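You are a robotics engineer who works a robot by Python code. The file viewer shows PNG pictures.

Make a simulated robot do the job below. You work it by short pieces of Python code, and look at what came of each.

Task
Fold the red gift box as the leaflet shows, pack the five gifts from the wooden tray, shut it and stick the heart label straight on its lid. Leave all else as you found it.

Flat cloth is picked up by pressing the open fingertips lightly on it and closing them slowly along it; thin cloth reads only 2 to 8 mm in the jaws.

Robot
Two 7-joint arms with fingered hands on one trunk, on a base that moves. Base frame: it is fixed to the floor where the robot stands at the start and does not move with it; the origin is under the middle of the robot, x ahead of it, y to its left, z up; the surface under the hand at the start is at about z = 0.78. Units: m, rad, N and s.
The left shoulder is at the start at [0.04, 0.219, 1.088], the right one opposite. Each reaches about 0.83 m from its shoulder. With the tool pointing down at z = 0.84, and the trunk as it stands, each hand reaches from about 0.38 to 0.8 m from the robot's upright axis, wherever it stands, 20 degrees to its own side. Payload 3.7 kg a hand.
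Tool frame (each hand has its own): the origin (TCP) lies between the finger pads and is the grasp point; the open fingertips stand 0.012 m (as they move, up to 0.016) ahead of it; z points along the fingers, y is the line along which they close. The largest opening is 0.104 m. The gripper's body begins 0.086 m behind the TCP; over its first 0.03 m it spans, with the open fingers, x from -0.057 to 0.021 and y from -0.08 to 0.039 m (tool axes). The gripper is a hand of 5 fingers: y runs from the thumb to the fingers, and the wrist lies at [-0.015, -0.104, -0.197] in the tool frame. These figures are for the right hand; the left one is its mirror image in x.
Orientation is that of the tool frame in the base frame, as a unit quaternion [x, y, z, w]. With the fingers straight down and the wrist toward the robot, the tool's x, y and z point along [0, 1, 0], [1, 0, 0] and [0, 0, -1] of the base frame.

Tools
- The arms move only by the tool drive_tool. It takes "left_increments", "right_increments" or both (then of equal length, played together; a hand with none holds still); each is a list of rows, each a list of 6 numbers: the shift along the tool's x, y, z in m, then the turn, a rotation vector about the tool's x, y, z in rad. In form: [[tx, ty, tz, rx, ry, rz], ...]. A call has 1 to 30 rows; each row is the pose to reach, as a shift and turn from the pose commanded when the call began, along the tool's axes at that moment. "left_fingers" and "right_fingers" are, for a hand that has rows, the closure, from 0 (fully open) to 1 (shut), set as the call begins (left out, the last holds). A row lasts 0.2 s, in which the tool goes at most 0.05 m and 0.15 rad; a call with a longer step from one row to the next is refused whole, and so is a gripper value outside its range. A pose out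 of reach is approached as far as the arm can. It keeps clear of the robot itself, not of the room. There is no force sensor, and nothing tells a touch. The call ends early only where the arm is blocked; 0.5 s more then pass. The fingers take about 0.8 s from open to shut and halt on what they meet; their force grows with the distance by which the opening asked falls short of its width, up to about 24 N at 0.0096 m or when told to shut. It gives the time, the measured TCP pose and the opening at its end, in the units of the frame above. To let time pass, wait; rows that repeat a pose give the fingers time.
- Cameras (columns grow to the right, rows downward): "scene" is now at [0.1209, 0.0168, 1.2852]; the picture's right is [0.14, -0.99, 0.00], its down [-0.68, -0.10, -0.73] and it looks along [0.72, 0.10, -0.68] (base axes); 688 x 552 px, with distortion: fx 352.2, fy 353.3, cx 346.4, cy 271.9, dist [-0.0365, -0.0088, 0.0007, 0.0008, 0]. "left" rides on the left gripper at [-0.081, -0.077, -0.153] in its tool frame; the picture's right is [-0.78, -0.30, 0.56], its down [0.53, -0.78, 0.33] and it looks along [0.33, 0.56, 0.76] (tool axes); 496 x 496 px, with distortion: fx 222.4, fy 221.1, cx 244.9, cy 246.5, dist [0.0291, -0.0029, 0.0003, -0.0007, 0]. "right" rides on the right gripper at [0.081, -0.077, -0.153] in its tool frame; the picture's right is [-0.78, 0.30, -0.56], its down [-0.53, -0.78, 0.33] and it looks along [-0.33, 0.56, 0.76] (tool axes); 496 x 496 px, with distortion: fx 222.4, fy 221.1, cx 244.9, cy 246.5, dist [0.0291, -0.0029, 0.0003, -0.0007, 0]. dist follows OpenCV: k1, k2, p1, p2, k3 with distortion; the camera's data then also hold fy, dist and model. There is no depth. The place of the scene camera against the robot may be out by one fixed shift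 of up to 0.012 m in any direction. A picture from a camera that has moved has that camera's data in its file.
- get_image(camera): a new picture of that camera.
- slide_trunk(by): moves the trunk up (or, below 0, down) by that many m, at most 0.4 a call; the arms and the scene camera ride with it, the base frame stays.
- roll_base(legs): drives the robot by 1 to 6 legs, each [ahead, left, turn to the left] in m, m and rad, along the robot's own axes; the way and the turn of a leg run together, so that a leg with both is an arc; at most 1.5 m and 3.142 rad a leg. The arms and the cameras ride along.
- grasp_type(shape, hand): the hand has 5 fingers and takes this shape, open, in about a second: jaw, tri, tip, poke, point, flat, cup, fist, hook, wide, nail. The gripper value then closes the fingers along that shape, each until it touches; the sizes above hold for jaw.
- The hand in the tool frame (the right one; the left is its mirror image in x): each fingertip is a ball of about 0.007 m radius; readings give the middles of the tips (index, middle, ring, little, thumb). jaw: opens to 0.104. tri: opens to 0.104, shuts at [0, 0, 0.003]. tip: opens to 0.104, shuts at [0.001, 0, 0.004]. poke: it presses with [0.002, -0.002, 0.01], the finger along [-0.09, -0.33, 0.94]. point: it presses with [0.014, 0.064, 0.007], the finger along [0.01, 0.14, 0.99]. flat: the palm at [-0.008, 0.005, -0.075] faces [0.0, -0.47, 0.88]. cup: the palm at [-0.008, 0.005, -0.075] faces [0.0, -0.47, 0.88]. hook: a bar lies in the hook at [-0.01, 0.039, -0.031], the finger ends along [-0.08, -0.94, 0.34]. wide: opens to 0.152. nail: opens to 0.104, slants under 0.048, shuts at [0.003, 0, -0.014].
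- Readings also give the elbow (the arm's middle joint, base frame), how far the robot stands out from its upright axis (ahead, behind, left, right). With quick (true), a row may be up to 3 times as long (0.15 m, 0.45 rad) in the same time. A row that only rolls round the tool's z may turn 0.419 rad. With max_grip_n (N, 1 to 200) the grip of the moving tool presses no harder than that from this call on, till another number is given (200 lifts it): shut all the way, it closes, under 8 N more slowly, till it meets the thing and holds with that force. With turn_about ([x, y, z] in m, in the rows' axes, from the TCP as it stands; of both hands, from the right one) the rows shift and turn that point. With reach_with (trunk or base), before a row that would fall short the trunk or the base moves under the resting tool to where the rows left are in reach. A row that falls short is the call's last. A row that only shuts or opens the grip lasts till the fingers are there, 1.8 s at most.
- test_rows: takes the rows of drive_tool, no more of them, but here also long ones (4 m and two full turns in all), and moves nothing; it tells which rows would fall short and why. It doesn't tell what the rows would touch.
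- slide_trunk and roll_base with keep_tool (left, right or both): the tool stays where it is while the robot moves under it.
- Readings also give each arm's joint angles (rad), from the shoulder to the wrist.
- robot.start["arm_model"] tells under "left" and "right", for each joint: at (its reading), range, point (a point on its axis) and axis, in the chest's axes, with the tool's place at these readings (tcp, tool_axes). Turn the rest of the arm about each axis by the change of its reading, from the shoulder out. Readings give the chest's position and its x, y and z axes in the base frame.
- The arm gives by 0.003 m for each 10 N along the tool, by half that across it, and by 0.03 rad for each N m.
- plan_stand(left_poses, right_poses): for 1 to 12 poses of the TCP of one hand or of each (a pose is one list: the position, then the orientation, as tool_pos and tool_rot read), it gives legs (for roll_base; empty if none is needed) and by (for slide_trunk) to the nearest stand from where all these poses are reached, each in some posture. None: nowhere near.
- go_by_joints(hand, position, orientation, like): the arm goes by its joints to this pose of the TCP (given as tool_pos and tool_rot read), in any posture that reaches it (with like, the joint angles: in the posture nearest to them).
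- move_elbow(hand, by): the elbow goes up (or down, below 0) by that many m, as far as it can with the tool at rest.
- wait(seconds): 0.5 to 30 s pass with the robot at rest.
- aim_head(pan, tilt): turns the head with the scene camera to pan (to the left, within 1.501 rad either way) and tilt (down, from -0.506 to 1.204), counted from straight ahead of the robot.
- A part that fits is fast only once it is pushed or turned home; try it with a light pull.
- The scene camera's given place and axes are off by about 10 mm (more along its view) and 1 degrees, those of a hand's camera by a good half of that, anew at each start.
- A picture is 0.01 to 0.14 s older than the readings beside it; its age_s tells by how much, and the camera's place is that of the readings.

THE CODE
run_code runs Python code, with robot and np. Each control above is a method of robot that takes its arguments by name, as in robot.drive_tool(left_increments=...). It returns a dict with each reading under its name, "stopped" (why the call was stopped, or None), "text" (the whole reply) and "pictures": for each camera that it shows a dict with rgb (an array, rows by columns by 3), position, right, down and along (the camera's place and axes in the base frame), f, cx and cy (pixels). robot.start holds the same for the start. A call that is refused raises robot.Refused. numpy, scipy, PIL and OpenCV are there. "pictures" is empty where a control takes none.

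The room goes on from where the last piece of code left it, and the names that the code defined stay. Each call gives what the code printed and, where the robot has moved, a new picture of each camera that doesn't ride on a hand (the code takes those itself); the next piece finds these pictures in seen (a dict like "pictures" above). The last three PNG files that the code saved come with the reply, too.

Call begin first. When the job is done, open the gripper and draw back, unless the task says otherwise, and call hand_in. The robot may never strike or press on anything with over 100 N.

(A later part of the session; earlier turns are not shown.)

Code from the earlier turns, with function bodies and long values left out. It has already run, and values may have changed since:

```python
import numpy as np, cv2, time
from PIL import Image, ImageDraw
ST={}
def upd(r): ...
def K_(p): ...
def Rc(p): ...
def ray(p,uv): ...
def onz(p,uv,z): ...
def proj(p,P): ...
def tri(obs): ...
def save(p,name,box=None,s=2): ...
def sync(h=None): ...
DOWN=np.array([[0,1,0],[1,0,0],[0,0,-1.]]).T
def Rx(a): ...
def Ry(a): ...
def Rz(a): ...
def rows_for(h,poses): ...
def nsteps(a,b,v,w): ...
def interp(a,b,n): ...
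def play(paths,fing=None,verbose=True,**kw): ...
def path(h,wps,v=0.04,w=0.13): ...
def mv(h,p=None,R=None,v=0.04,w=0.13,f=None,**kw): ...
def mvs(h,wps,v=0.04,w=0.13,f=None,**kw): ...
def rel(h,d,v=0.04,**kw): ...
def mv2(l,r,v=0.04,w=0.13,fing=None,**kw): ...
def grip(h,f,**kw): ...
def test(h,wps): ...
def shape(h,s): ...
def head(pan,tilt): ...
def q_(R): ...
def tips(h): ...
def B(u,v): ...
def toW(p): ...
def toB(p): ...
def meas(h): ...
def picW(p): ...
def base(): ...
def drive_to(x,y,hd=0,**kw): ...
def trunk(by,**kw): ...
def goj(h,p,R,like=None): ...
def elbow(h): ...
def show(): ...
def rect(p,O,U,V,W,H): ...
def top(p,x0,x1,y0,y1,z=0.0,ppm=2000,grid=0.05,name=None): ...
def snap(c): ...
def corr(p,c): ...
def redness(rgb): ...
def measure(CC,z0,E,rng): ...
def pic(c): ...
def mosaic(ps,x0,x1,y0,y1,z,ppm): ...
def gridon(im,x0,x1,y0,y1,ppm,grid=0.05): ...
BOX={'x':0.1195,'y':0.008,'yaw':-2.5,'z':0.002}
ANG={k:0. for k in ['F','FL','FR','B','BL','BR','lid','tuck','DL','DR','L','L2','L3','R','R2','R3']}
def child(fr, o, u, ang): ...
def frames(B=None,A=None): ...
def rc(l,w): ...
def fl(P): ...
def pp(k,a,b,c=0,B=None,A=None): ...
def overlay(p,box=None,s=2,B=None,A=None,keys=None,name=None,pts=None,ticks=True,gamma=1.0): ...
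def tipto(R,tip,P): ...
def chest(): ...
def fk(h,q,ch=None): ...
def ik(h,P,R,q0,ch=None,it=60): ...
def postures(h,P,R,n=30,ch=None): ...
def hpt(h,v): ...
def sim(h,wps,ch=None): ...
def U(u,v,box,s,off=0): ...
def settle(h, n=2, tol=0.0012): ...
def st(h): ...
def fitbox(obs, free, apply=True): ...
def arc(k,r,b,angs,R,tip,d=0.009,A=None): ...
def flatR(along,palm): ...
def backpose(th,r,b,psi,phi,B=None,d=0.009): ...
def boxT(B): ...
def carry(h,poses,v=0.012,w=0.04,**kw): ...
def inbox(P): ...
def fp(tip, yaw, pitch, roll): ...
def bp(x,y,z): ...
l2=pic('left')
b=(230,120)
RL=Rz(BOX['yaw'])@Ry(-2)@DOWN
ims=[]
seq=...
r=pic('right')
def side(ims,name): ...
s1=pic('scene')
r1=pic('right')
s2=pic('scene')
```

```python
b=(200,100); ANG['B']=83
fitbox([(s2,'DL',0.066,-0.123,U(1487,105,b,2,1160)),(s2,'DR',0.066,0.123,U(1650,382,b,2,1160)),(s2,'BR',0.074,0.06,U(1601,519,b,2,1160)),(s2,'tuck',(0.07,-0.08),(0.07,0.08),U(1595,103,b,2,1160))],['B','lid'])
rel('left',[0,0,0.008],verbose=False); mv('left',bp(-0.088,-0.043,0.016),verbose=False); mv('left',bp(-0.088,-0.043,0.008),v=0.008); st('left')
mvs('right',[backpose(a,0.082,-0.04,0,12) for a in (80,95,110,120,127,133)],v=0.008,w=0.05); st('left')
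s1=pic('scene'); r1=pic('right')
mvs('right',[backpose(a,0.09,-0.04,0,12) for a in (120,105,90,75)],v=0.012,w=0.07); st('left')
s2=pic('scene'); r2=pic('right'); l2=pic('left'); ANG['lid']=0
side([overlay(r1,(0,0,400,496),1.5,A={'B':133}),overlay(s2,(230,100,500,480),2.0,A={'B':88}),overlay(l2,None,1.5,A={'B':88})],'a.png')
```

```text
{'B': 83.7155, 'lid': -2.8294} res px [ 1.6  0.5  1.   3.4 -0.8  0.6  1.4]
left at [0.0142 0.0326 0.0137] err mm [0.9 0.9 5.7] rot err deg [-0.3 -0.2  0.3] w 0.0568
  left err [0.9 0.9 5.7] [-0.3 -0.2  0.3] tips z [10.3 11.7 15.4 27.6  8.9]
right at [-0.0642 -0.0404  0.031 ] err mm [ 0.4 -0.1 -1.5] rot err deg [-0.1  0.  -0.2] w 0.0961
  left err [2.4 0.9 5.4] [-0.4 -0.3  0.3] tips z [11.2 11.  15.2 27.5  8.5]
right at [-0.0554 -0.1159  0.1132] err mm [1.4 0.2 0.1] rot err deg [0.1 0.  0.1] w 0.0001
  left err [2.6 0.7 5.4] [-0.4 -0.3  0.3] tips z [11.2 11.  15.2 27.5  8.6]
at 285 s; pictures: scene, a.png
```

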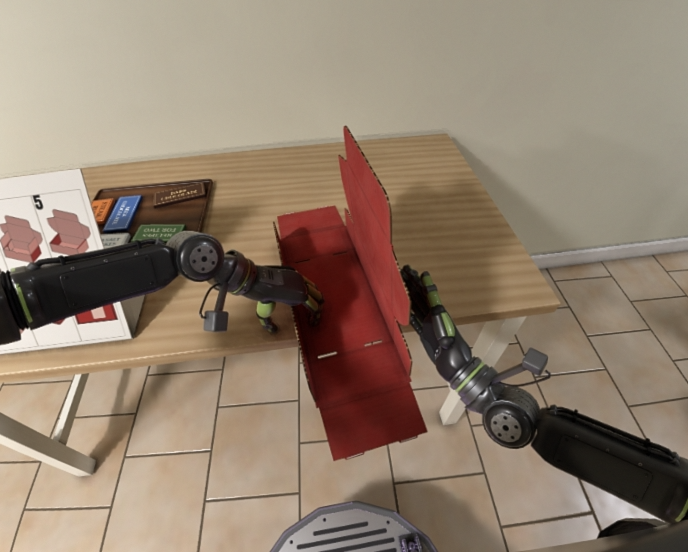

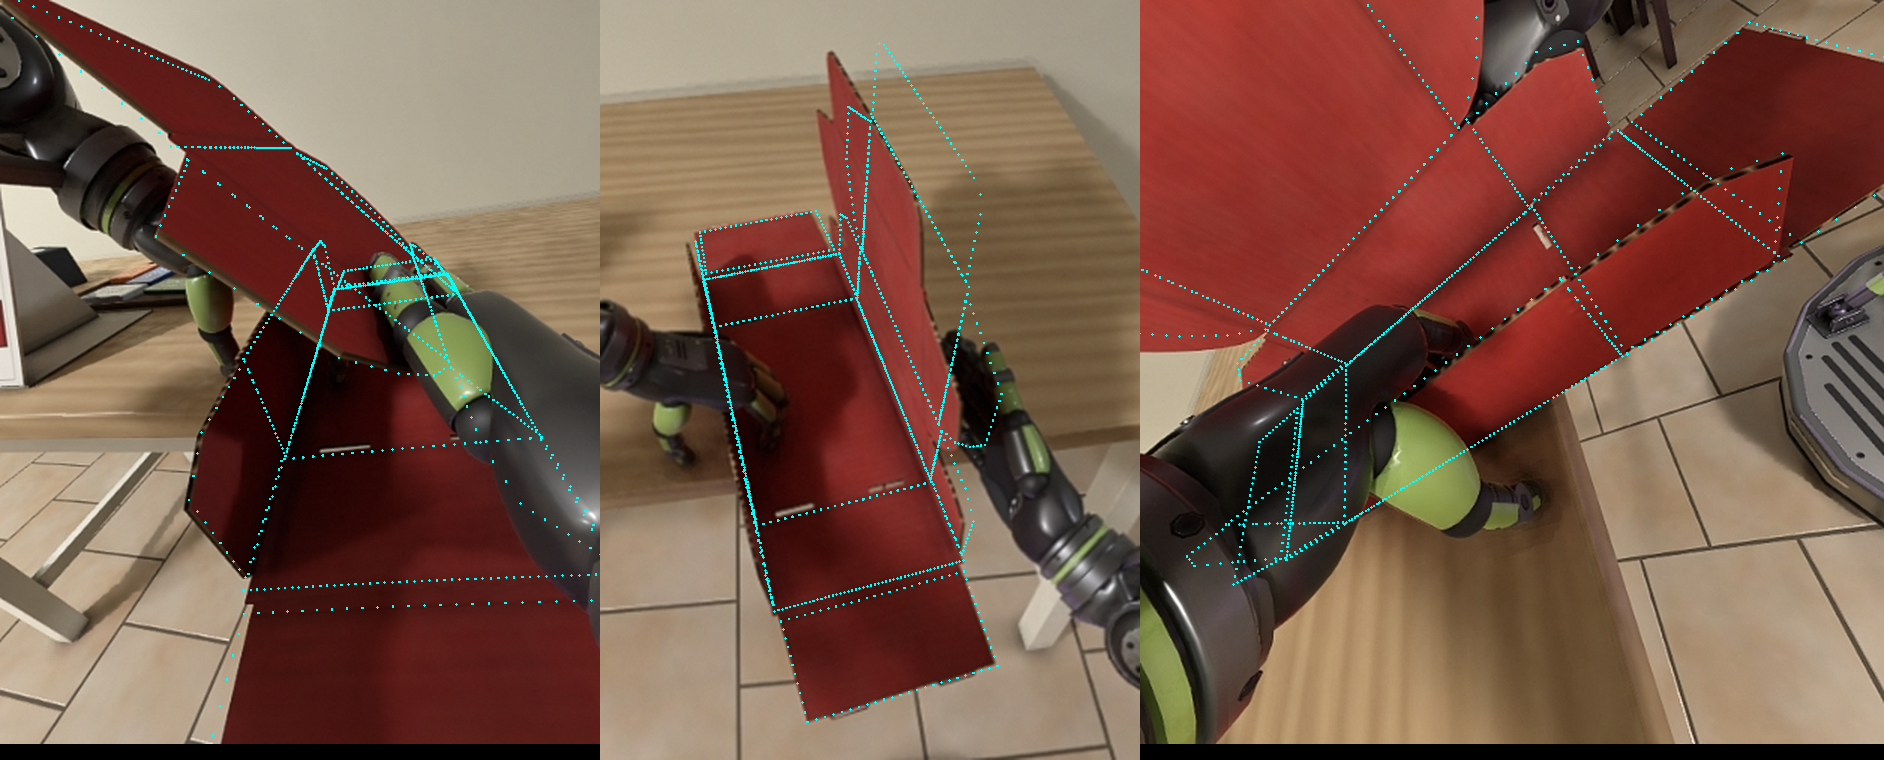

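```python
b=(230,100); ANG['B']=94
fitbox([(s2,'DL',0.066,-0.123,U(819,111,b,2,600)),(s2,'DR',0.066,0.123,U(959,383,b,2,600)),(s2,'BR',0.074,0.06,U(963,519,b,2,600)),(s2,'tuck',(0.07,-0.08),(0.07,0.08),U(873,118,b,2,600)),(l2,'BR',0.074,0.06,U(1583,47,(0,0),1.5,1140))],['B','lid'])
mvs('right',[fp([-0.08,-0.25,0.11],10,0,100),fp([-0.10,-0.27,0.13],15,-10,60)])
head(-0.1,0.95)
s=pic('scene'); r=pic('right')
side([overlay(s,(230,70,480,440),2.6),overlay(r,None,1.9)],'a.png'); show()
```

```text
{'B': 95.6263, 'lid': -0.421} res px [ 1.7  0.4  2.  10.3  0.3  2.5  0.1  0.6 -1.3]
right at [-0.1943 -0.2181  0.1127] err mm [-0.6 -0.3  0.7] rot err deg [-0.1 -0.2 -0.1] w 0.0001
left [0.0154 0.032  0.0143] J [1.34, 0.55, -1.777, 1.51, 1.857, -0.654, -0.75] elb [-0.1497  0.3677  0.3077] jaw 0.0563
right [-0.1946 -0.2183  0.1125] J [-0.867, 1.883, -0.572, 2.463, 1.655, 1.11, 0.37] elb [-0.3405 -0.5244  0.4172] flat 0.0001
base [-0.46    0.0007  0.1681] chest [-0.4584 -0.0015  0.3725]
at 288 s; pictures: scene, a.png
```

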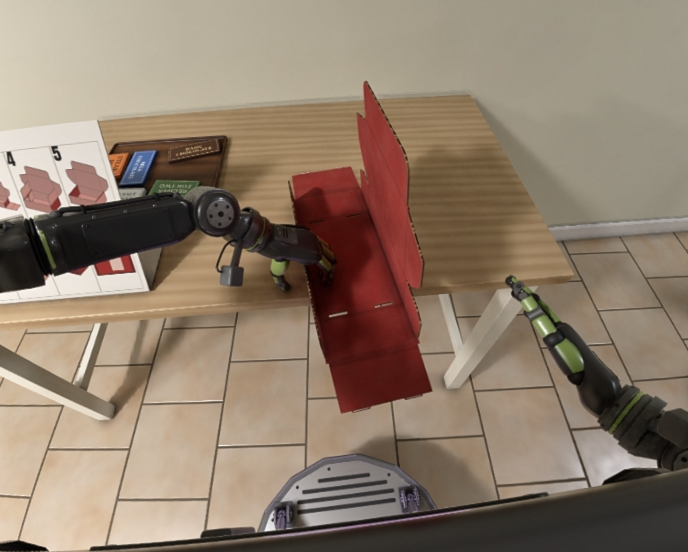

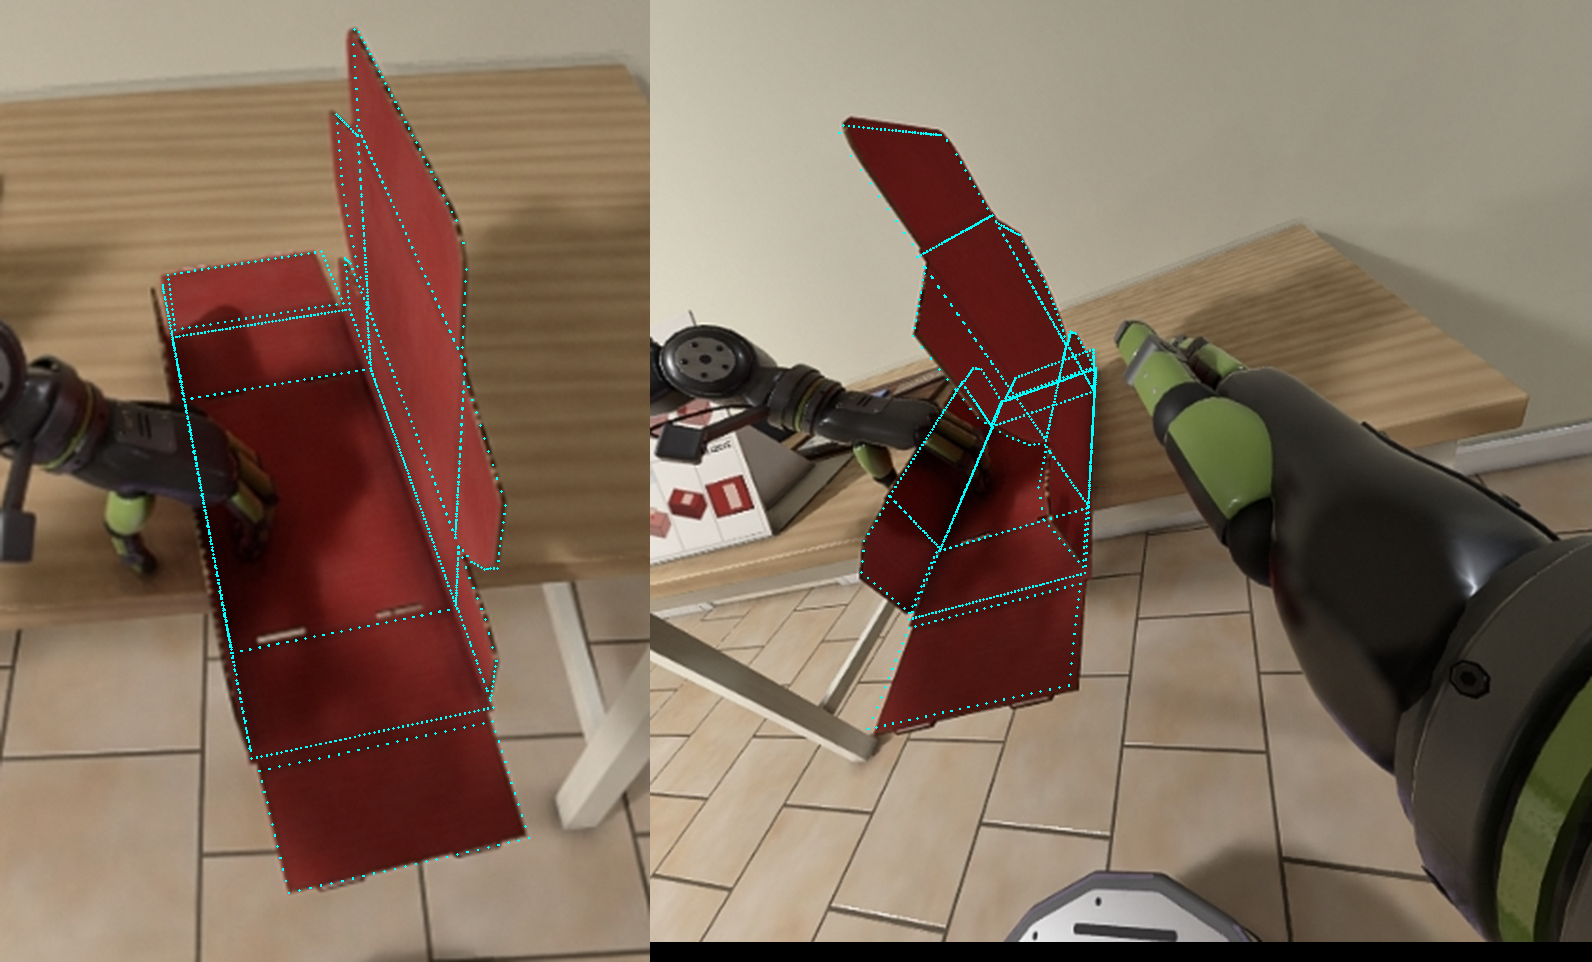

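```python
ANG.update(B=95.5,lid=0,F=86)
mv('left',bp(-0.088,-0.043,0.105),v=0.02)
mvs('right',[fp([-0.06,-0.33,0.08],15,-20,30)])
drive_to(-0.46,0.0,-25,keep_tool='left'); drive_to(-0.52,0.06,-25,keep_tool='left')
head(0.25,0.85); show()
RL=Rz(BOX['yaw'])@DOWN
mv('left',bp(-0.012,0.02,0.105),RL,f=0.35); settle('left')
s=pic('scene'); l=pic('left')
side([overlay(s,(200,70,520,440),2.4),overlay(l,None,1.8)],'a.png'); show()
```

```text
left at [0.0159 0.0347 0.1067] err mm [2.6 3.  1.7] rot err deg [-0.1 -0.1  0.2] w 0.0572
right at [-0.158  -0.3052  0.0447] err mm [2.  0.7 0.3] rot err deg [-0.1 -0.1  0.2] w 0.0001
base [ -0.4557   0.0005 -24.6983] None
base [ -0.5246   0.0591 -24.8701] None
left [0.0131 0.0368 0.1076] J [1.497, 1.023, -1.714, 1.728, 1.798, -0.737, -0.478] elb [-0.1223  0.4024  0.3577] jaw 0.0572
right [-0.3804 -0.3447  0.0447] J [-0.799, 2.054, -0.555, 2.283, 1.881, 0.906, 0.105] elb [-0.5994 -0.4632  0.4628] flat 0.0001
base [ -0.5246   0.0591 -24.8701] chest [-0.5231  0.0582  0.3754]
left at [ 0.086  -0.0378  0.1024] err mm [ 2.2 -0.3 -2.6] rot err deg [ 0.1 -0.2 -0.3] w 0.0656
left [ 0.0828 -0.0382  0.1068] J [1.473, 0.681, -1.649, 1.251, 1.909, -0.853, -0.623] elb [-0.0853  0.3019  0.3477] jaw 0.0656
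right [-0.3804 -0.3449  0.0445] J [-0.806, 2.046, -0.55, 2.279, 1.88, 0.904, 0.099] elb [-0.5978 -0.461   0.4591] flat 0.0001
base [ -0.5246   0.0591 -24.8701] chest [-0.5226  0.0568  0.3771]
at 303 s; pictures: scene, a.png
```

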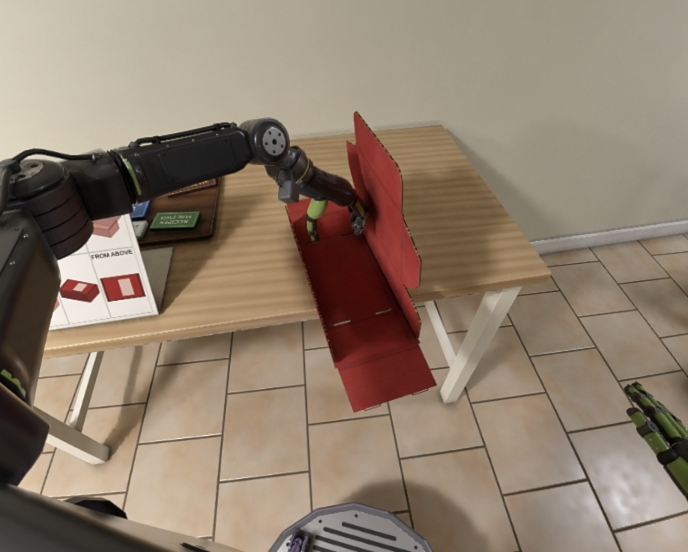

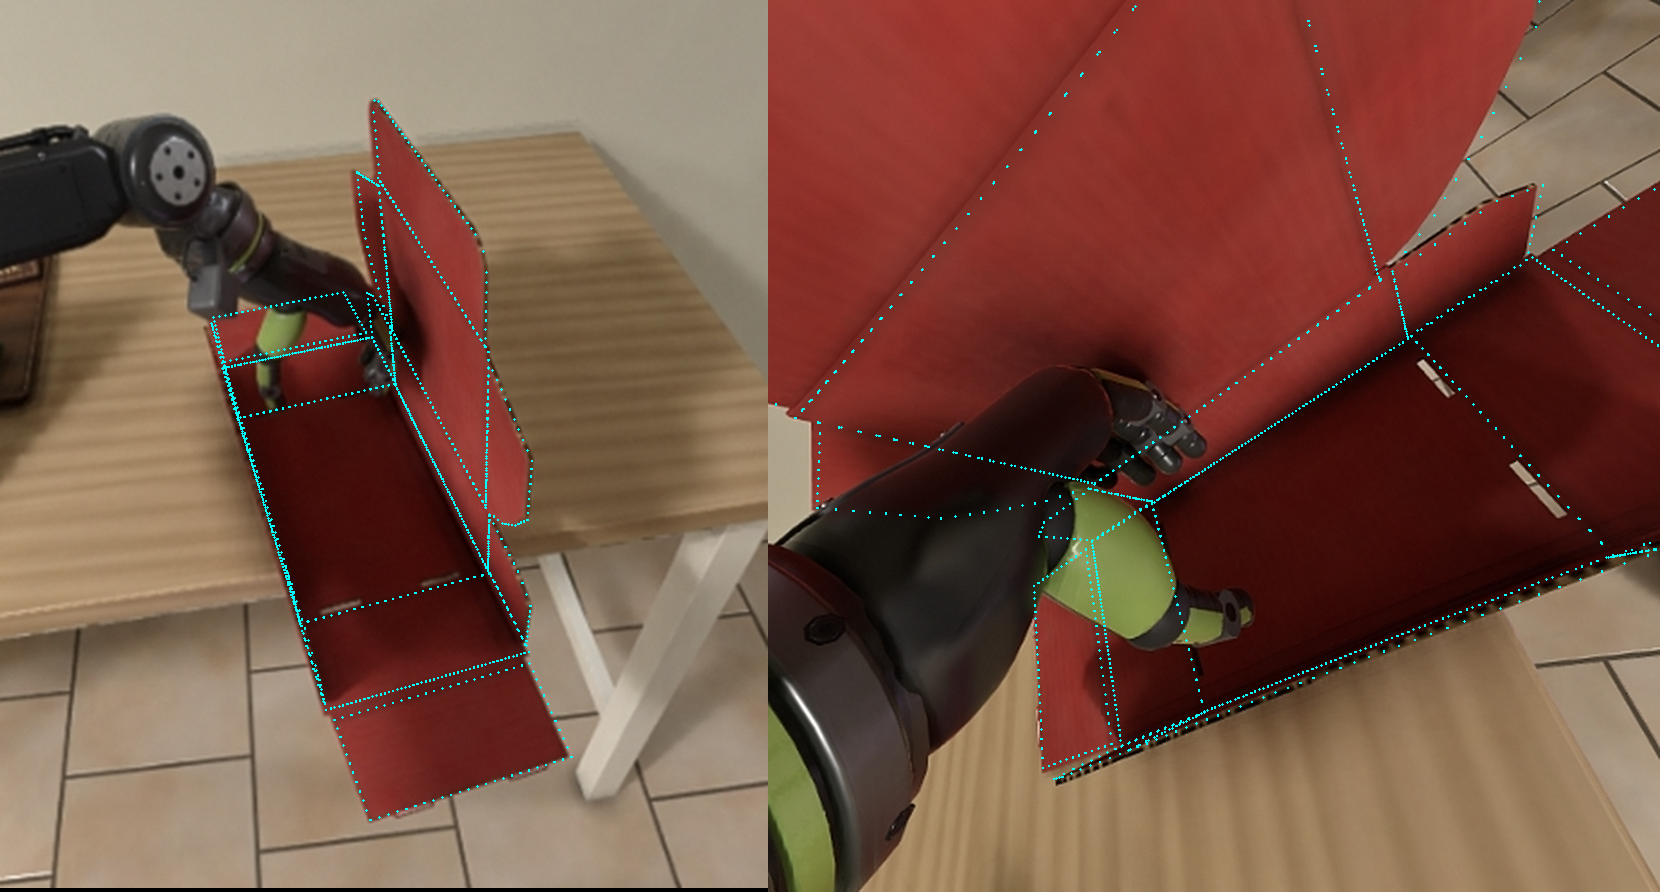

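```python
mv('left',bp(-0.012,0.02,0.022),v=0.02); mv('left',bp(-0.012,0.02,0.008),v=0.008); st('left')
def inpose(th): 
    return fp(pp('B',0.10,-0.07,0.009,A={'B':th}),-16,-8,90+(th-90)*0.8*-1)
w=[fp([-0.2,-0.3,0.08],0,-15,60),fp([-0.17,-0.14,0.11],-10,-10,90),fp([-0.05,-0.08,0.11],-14,-8,90),fp(pp('B',0.10,-0.07,0.025),-16,-8,88)]
sim('right',w+[inpose(72)]); print(test('right',w+[inpose(72)]))
```

```text
left at [ 0.0819 -0.0375  0.0243] err mm [-1.8 -0.   2.3] rot err deg [-0.1  0.1  0.2] w 0.0656
left at [ 0.0839 -0.0399  0.0129] err mm [ 0.2 -2.5  4.9] rot err deg [-0.2  0.   0.2] w 0.065
  left err [ 0.2 -2.5  4.9] [-0.2  0.   0.2] tips z [ 9.  10.  13.4 26.8  9.9]
err 0.043 q [-1.1   2.17 -0.05  2.32  1.9   0.92  0.48] elb [-0.54 -0.47  0.43] wr [-0.474 -0.337  0.18 ] cam [-0.4   -0.249  0.212]
err 0.141 q [-1.1   2.52  0.35  2.46  2.44  1.02  0.87] elb [-0.44 -0.42  0.47] wr [-0.391 -0.244  0.247] cam [-0.374 -0.098  0.239]
err 0.203 q [-1.1   2.52  0.66  2.43  2.81  0.93  0.67] elb [-0.43 -0.42  0.48] wr [-0.349 -0.212  0.29 ] cam [-0.254 -0.023  0.232]
err 0.215 q [-1.1   2.52  0.66  2.32  2.81  0.85  0.67] elb [-0.43 -0.42  0.48] wr [-0.321 -0.228  0.287] cam [-0.202 -0.035  0.221]
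err 0.203 q [-1.1   2.52  0.65  2.29  2.81  0.9   0.95] elb [-0.43 -0.42  0.48] wr [-0.313 -0.236  0.284] cam [-0.203 -0.116  0.221]
every row is in reach
right fingertips at the last pose, as now bent (base frame): [[0.542, -0.401, 0.905], [0.551, -0.399, 0.881], [0.538, -0.391, 0.862], [0.51, -0.383, 0.844], [0.502, -0.405, 0.939]]
at 305 s; pictures: scene
```

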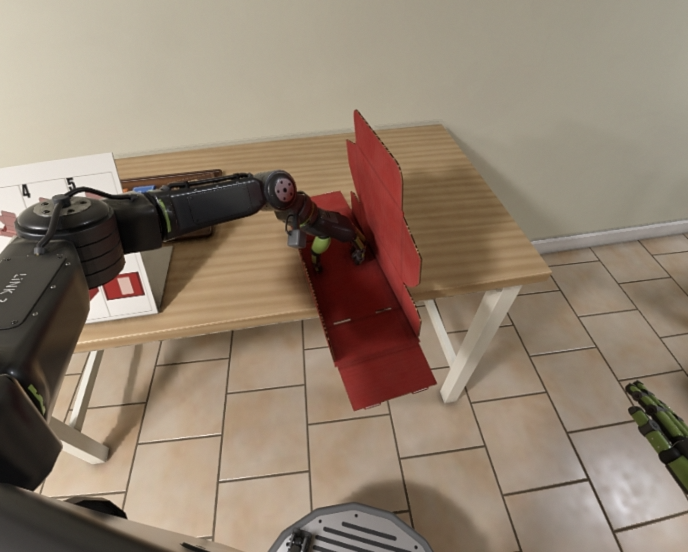

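```python
def elb(h,by):
    r=upd(robot.move_elbow(hand=h,by=by)); print(h,'J',ST[h+'_joint angles'],elbow(h),r['stopped'])
elb('right',-0.3)
sim('right',w+[inpose(72)]); t=test('right',w+[inpose(72)]); print(t[:200])
if t.startswith('every'):
    mvs('right',w[:2]); settle('right'); show(); mvs('right',w[2:],v=0.025)
    mvs('right',[inpose(a) for a in (95,85,76)],v=0.008); s1=pic('scene'); st('left')
    mvs('right',[inpose(a) for a in (85,95,103)],v=0.01); s2=pic('scene')
    side([overlay(s1,(250,70,520,440),2.4,A={'B':76}),overlay(s2,(250,70,520,440),2.4,A={'B':90})],'a.png')
```

```text
right J [1.187, 1.82, -2.121, 2.295, 2.028, 0.262, -0.344] [-0.7644 -0.4117  0.3833] None
err 0.000 q [ 1.19  1.35 -2.16  2.29  2.07  0.52  0.08] elb [-0.64 -0.47  0.33] wr [-0.466 -0.313  0.153] cam [-0.4   -0.249  0.212]
err 0.000 q [ 0.84  0.61 -1.97  2.38  2.3   1.39  0.06] elb [-0.47 -0.39  0.18] wr [-0.441 -0.105  0.153] cam [-0.374 -0.098  0.239]
err 0.000 q [ 0.89  0.23 -1.78  1.96  2.52  1.36  0.05] elb [-0.39 -0.31  0.17] wr [-0.319 -0.025  0.144] cam [-0.254 -0.023  0.232]
err 0.000 q [ 0.94  0.21 -1.74  1.79  2.57  1.25  0.09] elb [-0.37 -0.31  0.18] wr [-0.267 -0.039  0.133] cam [-0.202 -0.035  0.221]
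err 0.000 q [ 0.9   0.36 -1.65  1.82  2.46  1.12  0.39] elb [-0.4  -0.34  0.18] wr [-0.261 -0.093  0.131] cam [-0.203 -0.116  0.221]
every row is in reach
right fingertips at the last pose, as now bent (base frame): [[0.542, -0.401, 0.905], [0.551, -0.399, 0.881], [0.538, -0.391, 0.862], [0.51, -0.383, 0.844], [0.502, -0.405, 0.939
right at [-0.2248 -0.0477  0.1341] err mm [0.  1.1 1.2] rot err deg [-0.  -0.1 -0.1] w 0.0001
left [ 0.0841 -0.0394  0.0148] J [1.319, 0.616, -1.662, 1.124, 1.93, -0.735, -0.757] elb [-0.0871  0.2853  0.3006] jaw 0.0649
right [-0.2248 -0.0494  0.133 ] J [0.831, 0.635, -1.963, 2.393, 2.29, 1.379, 0.063] elb [-0.4778 -0.3924  0.1849] flat 0.0001
base [ -0.5246   0.0591 -24.8701] chest [-0.524   0.0582  0.3694]
right at [-0.0466 -0.0054  0.1166] err mm [-0.6 -0.  -0.2] rot err deg [-0.1 -0.2  0.2] w 0.0001
right at [-0.0405 -0.061   0.1378] err mm [-0.9 -1.6  0.9] rot err deg [0.1 0.1 0.3] w 0.0001
  left err [ 1.  -2.9  5.8] [-0.2 -0.3  0.2] tips z [10.3 10.3 14.5 28.  11.1]
right at [-0.0488 -0.0093  0.1042] err mm [-1.5 -1.4  0.9] rot err deg [-0.1 -0.   0.1] w 0.0001
at 320 s; pictures: scene, a.png
```

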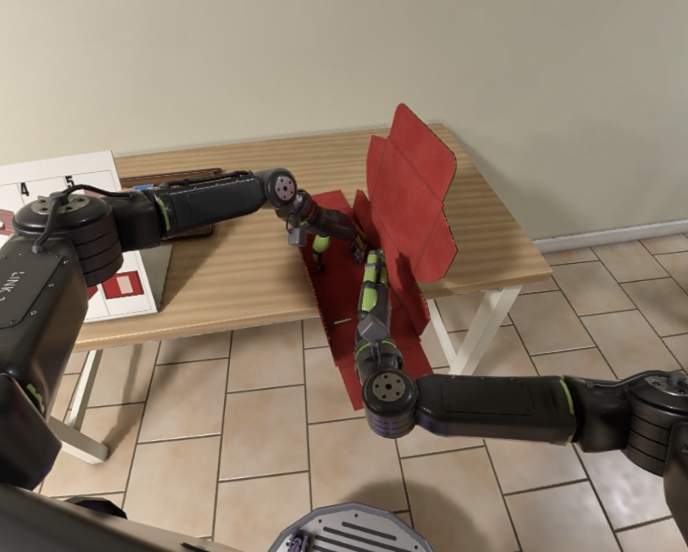

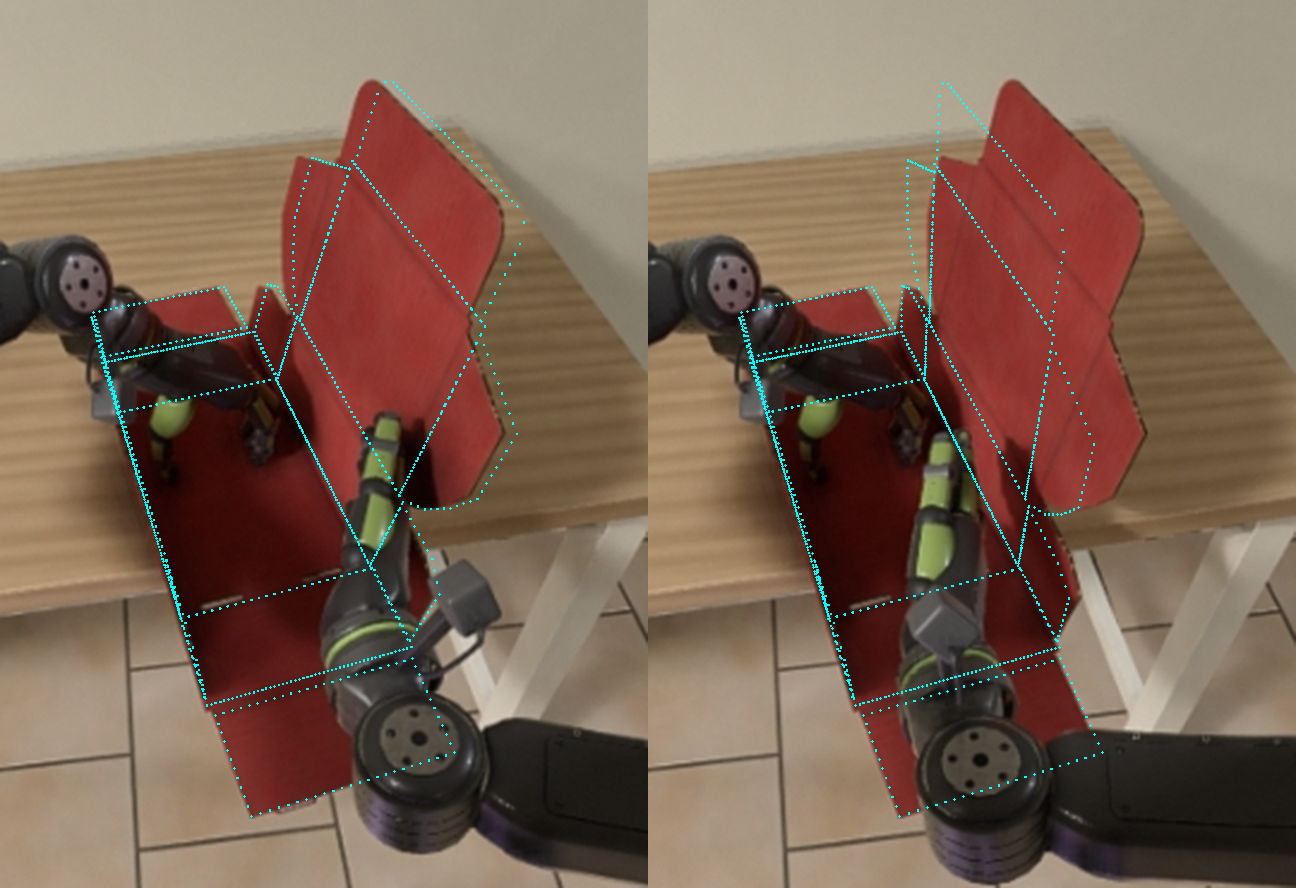

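```python
mvs('right',[fp([-0.06,-0.08,0.11],-14,-8,90),fp([-0.15,-0.12,0.11],0,-8,90),fp([-0.15,-0.24,0.10],18,-5,90),fp([-0.05,-0.21,0.10],18,0,100),backpose(72,0.085,-0.05,0,12)],v=0.03); settle('right')
mvs('right',[backpose(a,0.085,-0.05,0,12) for a in (78,84,89)],v=0.005,w=0.04); s1=pic('scene')
mvs('right',[backpose(a,0.085,-0.05,0,12) for a in (80,72)],v=0.01); s2=pic('scene')
side([overlay(s1,(250,70,520,440),2.4,A={'B':89}),overlay(s2,(250,70,520,440),2.4,A={'B':89})],'a.png')
```

```text
right at [-0.067  -0.1239  0.1103] err mm [-0.7 -2.4  0.8] rot err deg [ 0.  -0.1 -0. ] w 0.0001
right at [-0.0697 -0.0904  0.0996] err mm [-0.3  0.7  1.3] rot err deg [ 0.1  0.3 -0.1] w 0.0001
right at [-0.0675 -0.1218  0.1102] err mm [-1.2 -0.3  0.7] rot err deg [-0.2  0.2  0.3] w 0.0001
at 328 s; pictures: scene, a.png
```

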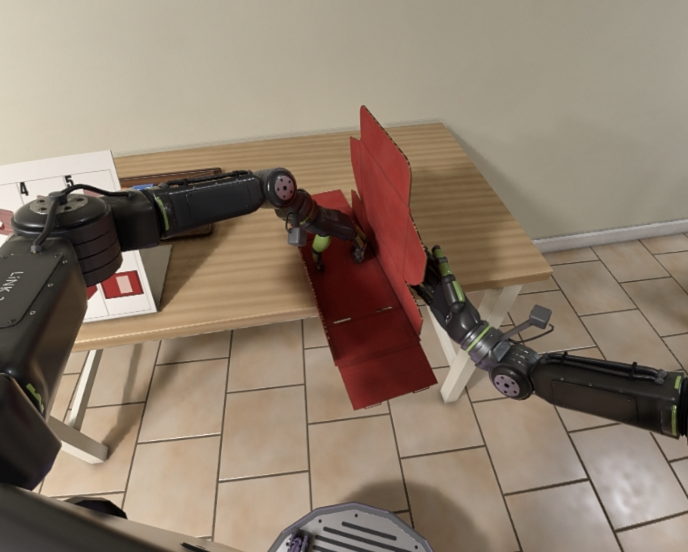

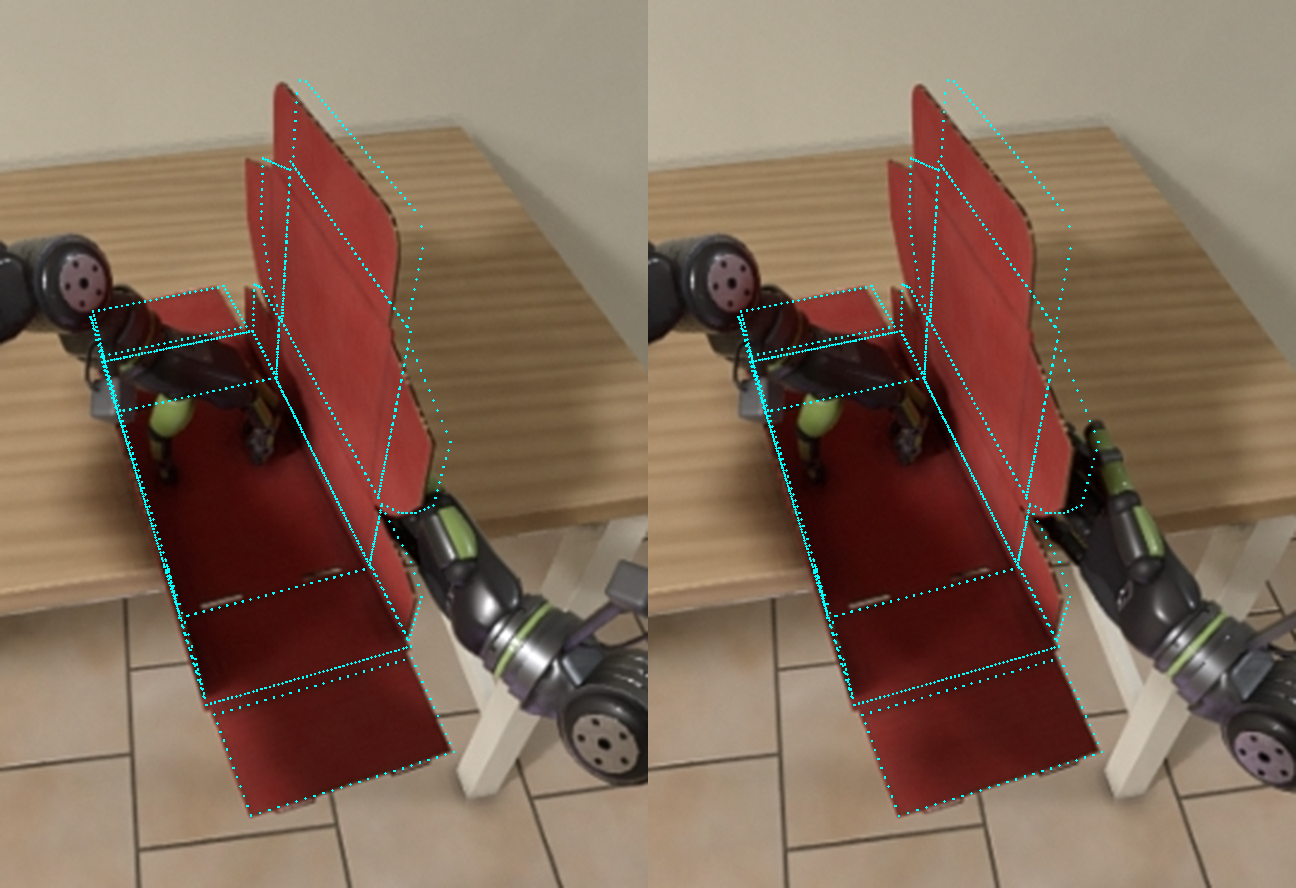

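```python
mvs('right',[fp([-0.05,-0.21,0.10],18,0,100),fp([-0.13,-0.25,0.10],15,-15,70)],v=0.03)
shape('right','point'); ANG['B']=93
PT=np.array([0.0138,0.0631,0.0])
RP=Rz(4)@Ry(-30)@DOWN
st0=pp('BR',0.055,0.035,-0.03)
w=[(tipto(RP,PT,st0+[-0.03,-0.02,0.02]),RP),(tipto(RP,PT,st0),RP)]
a1=arc('BR',0.055,0.035,[0,15,30,45,60,75,90],RP,PT)
RP2=Rz(-6)@Ry(-30)@DOWN
a2=arc('BR',0.055,0.035,[105,120,133],RP2,PT)
t=test('right',w+a1+a2); print(t[:300]); 
if t.startswith('every'):
    mvs('right',w); settle('right'); print(tips('right')[0],st0)
    mvs('right',a1,v=0.008); s1=pic('scene'); r1=pic('right')
    side([overlay(s1,(250,150,520,440),2.8,A={'BR':90}),overlay(r1,None,1.7,A={'BR':90})],'a.png'); show()
```

```text
right at [-0.2222 -0.1932  0.102 ] err mm [ 0.5 -0.1  0.3] rot err deg [-0.1  0.  -0. ] w 0.0001
every row is in reach
right fingertips at the last pose, as now bent (base frame): [[0.507, -0.339, 0.816], [0.428, -0.383, 0.824], [0.427, -0.399, 0.828], [0.427, -0.412, 0.831], [0.468, -0.344, 0.822]]
right at [-0.1493 -0.1914  0.0082] err mm [-1.5  1.1  1.2] rot err deg [0.3 0.2 0.1] w 0.0961
[-0.0933 -0.1727  0.0395] [-0.0942 -0.1749  0.0385]
right at [-0.1094 -0.1028  0.0033] err mm [1.2 0.6 0.8] rot err deg [-0.   0.2  0.1] w 0.0
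left [ 0.0847 -0.0404  0.0137] J [1.319, 0.618, -1.662, 1.129, 1.93, -0.733, -0.756] elb [-0.0907  0.2835  0.2988] jaw 0.0669
right [-0.1094 -0.1028  0.0033] J [1.234, 0.424, -2.108, 1.951, 2.796, 1.126, -1.229] elb [-0.3753 -0.3759  0.262 ] point 0.0
base [ -0.5246   0.0591 -24.8701] chest [-0.5227  0.0595  0.3695]
at 340 s; pictures: scene, a.png
```

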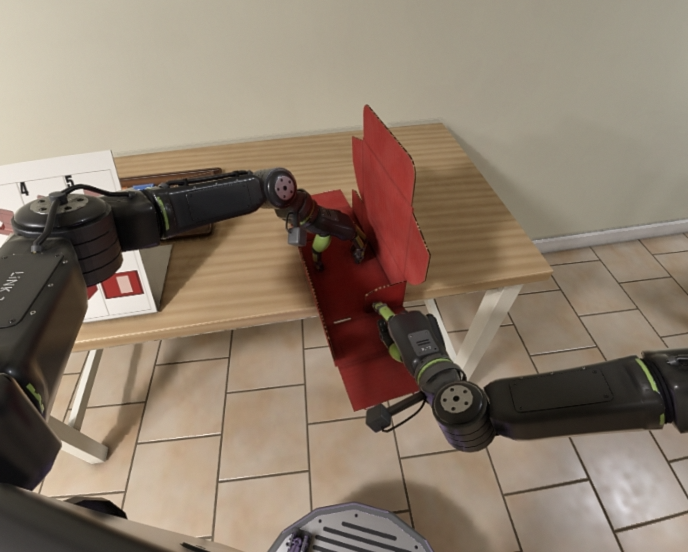

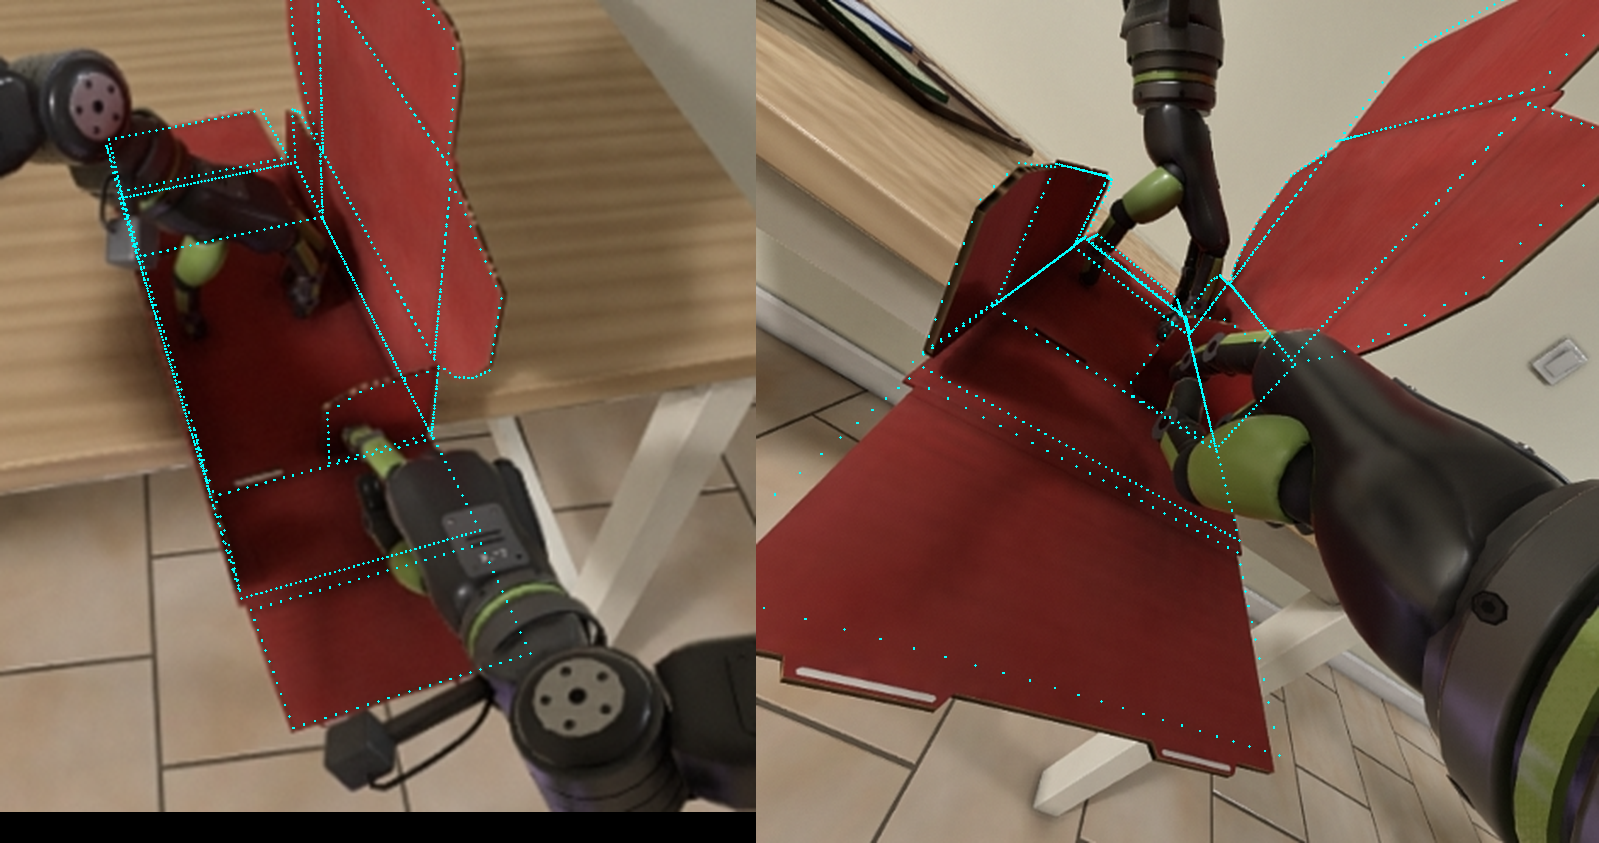

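```python
mvs('right',a2,v=0.008); s1=pic('scene')
mvs('right',arc('BR',0.055,0.035,[110,90,70,55],RP,PT),v=0.012); s2=pic('scene'); l2=pic('left')
side([overlay(s1,(280,200,480,380),3,A={'BR':133}),overlay(s2,(280,200,480,380),3,A={'BR':90}),overlay(l2,(246,0,496,250),2.4,A={'BR':90})],'a.png'); show()
```

```text
right at [-0.0723 -0.0979  0.0017] err mm [-0.1  0.5 -1.3] rot err deg [ 0.3  0.3 -0.2] w 0.0959
right at [-0.1385 -0.122   0.0036] err mm [ 0.4 -0.6  0.3] rot err deg [-0.   0.3 -0.1] w 0.0959
left [ 0.0847 -0.0403  0.0137] J [1.318, 0.618, -1.662, 1.127, 1.93, -0.733, -0.757] elb [-0.0907  0.2835  0.2988] jaw 0.0669
right [-0.1385 -0.122   0.0036] J [1.033, 0.597, -1.911, 2.044, 2.719, 1.07, -1.429] elb [-0.4374 -0.3986  0.2256] point 0.0959
base [ -0.5246   0.0591 -24.8701] chest [-0.5231  0.0593  0.37  ]
at 344 s; pictures: scene, a.png
```

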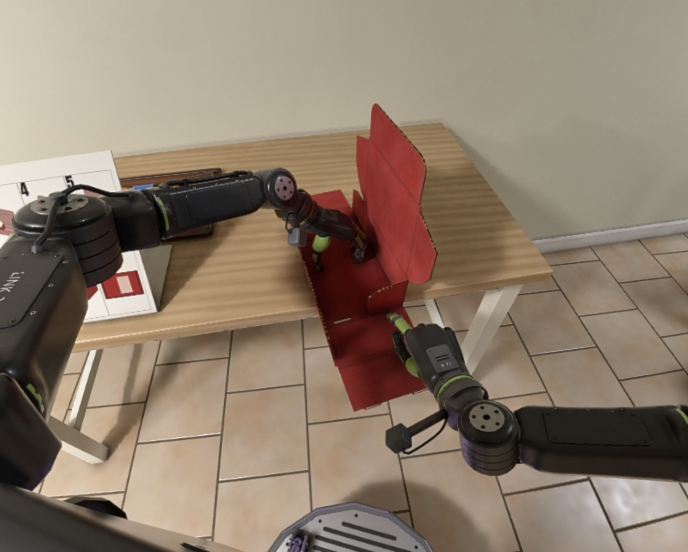

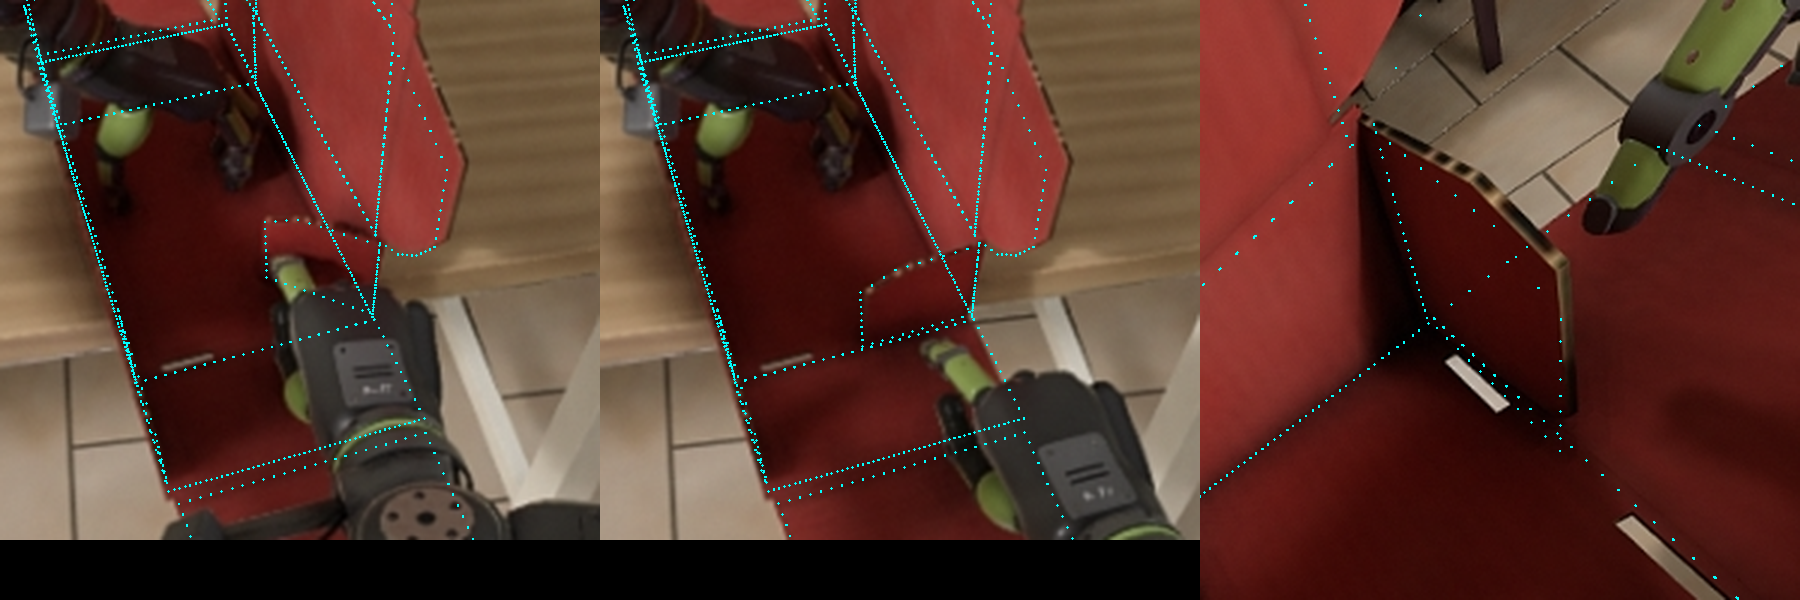

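```python
ANG['B']=90
mvs('right',arc('BR',0.055,0.035,[75,90],RP,PT)+arc('BR',0.055,0.035,[105,120,130,137],RP2,PT),v=0.01)
mvs('right',arc('BR',0.055,0.035,[110,90,70],RP,PT),v=0.012)
RP3=Rz(8)@Ry(-30)@DOWN
p0=pp('FR',0.055,-0.035,-0.028)
w=[(tipto(RP3,PT,bp(0.0,-0.22,0.045)),RP3),(tipto(RP3,PT,bp(-0.10,-0.225,0.045)),RP3),(tipto(RP3,PT,p0),RP3)]
RP4=Rz(15)@Ry(-30)@DOWN
a1=arc('FR',0.055,-0.035,[0,15,30,45,60,75,90],RP3,PT)+arc('FR',0.055,-0.035,[105,120,130,137],RP4,PT)
sim('right',w+a1[::3]); print(test('right',w+a1)[:400])
```

```text
right at [-0.0666 -0.1019  0.0044] err mm [ 2.2  0.1 -1.1] rot err deg [ 0.  -0.1 -0. ] w 0.0959
right at [-0.1257 -0.1127  0.0049] err mm [ 2.2  0.7 -0.5] rot err deg [-0.2  0.1 -0.1] w 0.0003
err 0.000 q [ 0.95  0.66 -1.96  2.24  2.6   1.16 -1.5 ] elb [-0.47 -0.41  0.21] wr [-0.391 -0.136  0.132] cam [-0.359 -0.035  0.107]
err 0.000 q [ 0.81  0.34 -1.95  2.18  2.6   1.43 -1.61] elb [-0.42 -0.33  0.15] wr [-0.406 -0.037  0.132] cam [-0.374  0.064  0.107]
err 0.000 q [ 0.85  0.26 -1.88  2.01  2.7   1.32 -1.59] elb [-0.4  -0.31  0.16] wr [-0.354 -0.023  0.122] cam [-0.321  0.078  0.097]
err 0.000 q [ 0.88  0.31 -1.88  2.04  2.7   1.29 -1.58] elb [-0.4  -0.33  0.17] wr [-0.352 -0.042  0.123] cam [-0.319  0.06   0.099]
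err 0.000 q [ 0.93  0.42 -1.87  2.05  2.72  1.18 -1.55] elb [-0.41 -0.36  0.19] wr [-0.338 -0.082  0.126] cam [-0.306  0.019  0.102]
err 0.000 q [ 0.99  0.43 -1.83  1.96  2.79  1.07 -1.54] elb [-0.4  -0.36  0.2 ] wr [-0.299 -0.101  0.128] cam [-0.267  0.001  0.103]
err 0.000 q [ 1.34  0.29 -2.16  1.81  2.81  0.92 -1.17] elb [-0.34 -0.35  0.29] wr [-0.254 -0.119  0.127] cam [-0.234 -0.014  0.103]
every row is in reach
right fingertips at the last pose, as now bent (base frame): [[0.481, -0.277, 0.819], [0.422, -0.347, 0.834], [0.427, -0.363, 0.837], [0.432, -0.374, 0.841], [0.445, -0.297, 0.826]]
at 348 s; pictures: scene
```

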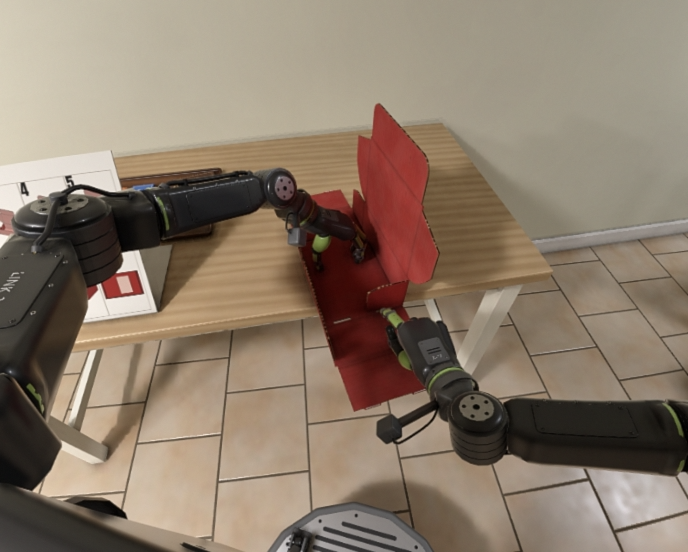

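```python
RP4=Rz(0)@Ry(-33)@DOWN
a1=arc('FR',0.055,-0.035,[0,15,30,45,60,75,90],RP3,PT)+arc('FR',0.055,-0.035,[105,120,130,137],RP4,PT)
mvs('right',w,v=0.025); settle('right'); print(tips('right')[0],p0)
mvs('right',a1,v=0.008); s1=pic('scene')
mvs('right',arc('FR',0.055,-0.035,[110,90,70,55],RP3,PT),v=0.012); s2=pic('scene'); l2=pic('left')
ANG.update(FR=92,BR=92)
side([overlay(s1,(280,200,480,380),3,A={'FR':137}),overlay(s2,(280,200,480,380),3),overlay(l2,(246,0,496,330),2.4)],'a.png'); show()
```

```text
right at [-0.1676  0.0188  0.005 ] err mm [0.8 0.7 1.6] rot err deg [ 0.1  0.2 -0. ] w 0.0003
[-0.1166  0.0397  0.0342] [-0.1162  0.0394  0.035 ]
right at [-0.0707 -0.0369  0.0044] err mm [ 2.5 -0.  -1.2] rot err deg [ 0.  -0.3  0.2] w 0.0003
right at [-0.1444 -0.049   0.0087] err mm [ 1.1 -1.4  0.6] rot err deg [-0.1 -0.4 -0.1] w 0.096
left [ 0.0848 -0.0401  0.0137] J [1.316, 0.616, -1.662, 1.124, 1.93, -0.731, -0.759] elb [-0.0883  0.2852  0.304 ] jaw 0.0674
right [-0.1444 -0.049   0.0087] J [0.929, 0.443, -1.848, 2.032, 2.716, 1.145, -1.552] elb [-0.4201 -0.3631  0.1938] point 0.096
base [ -0.5246   0.0591 -24.8701] chest [-0.5221  0.059   0.3725]
at 359 s; pictures: scene, a.png
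```

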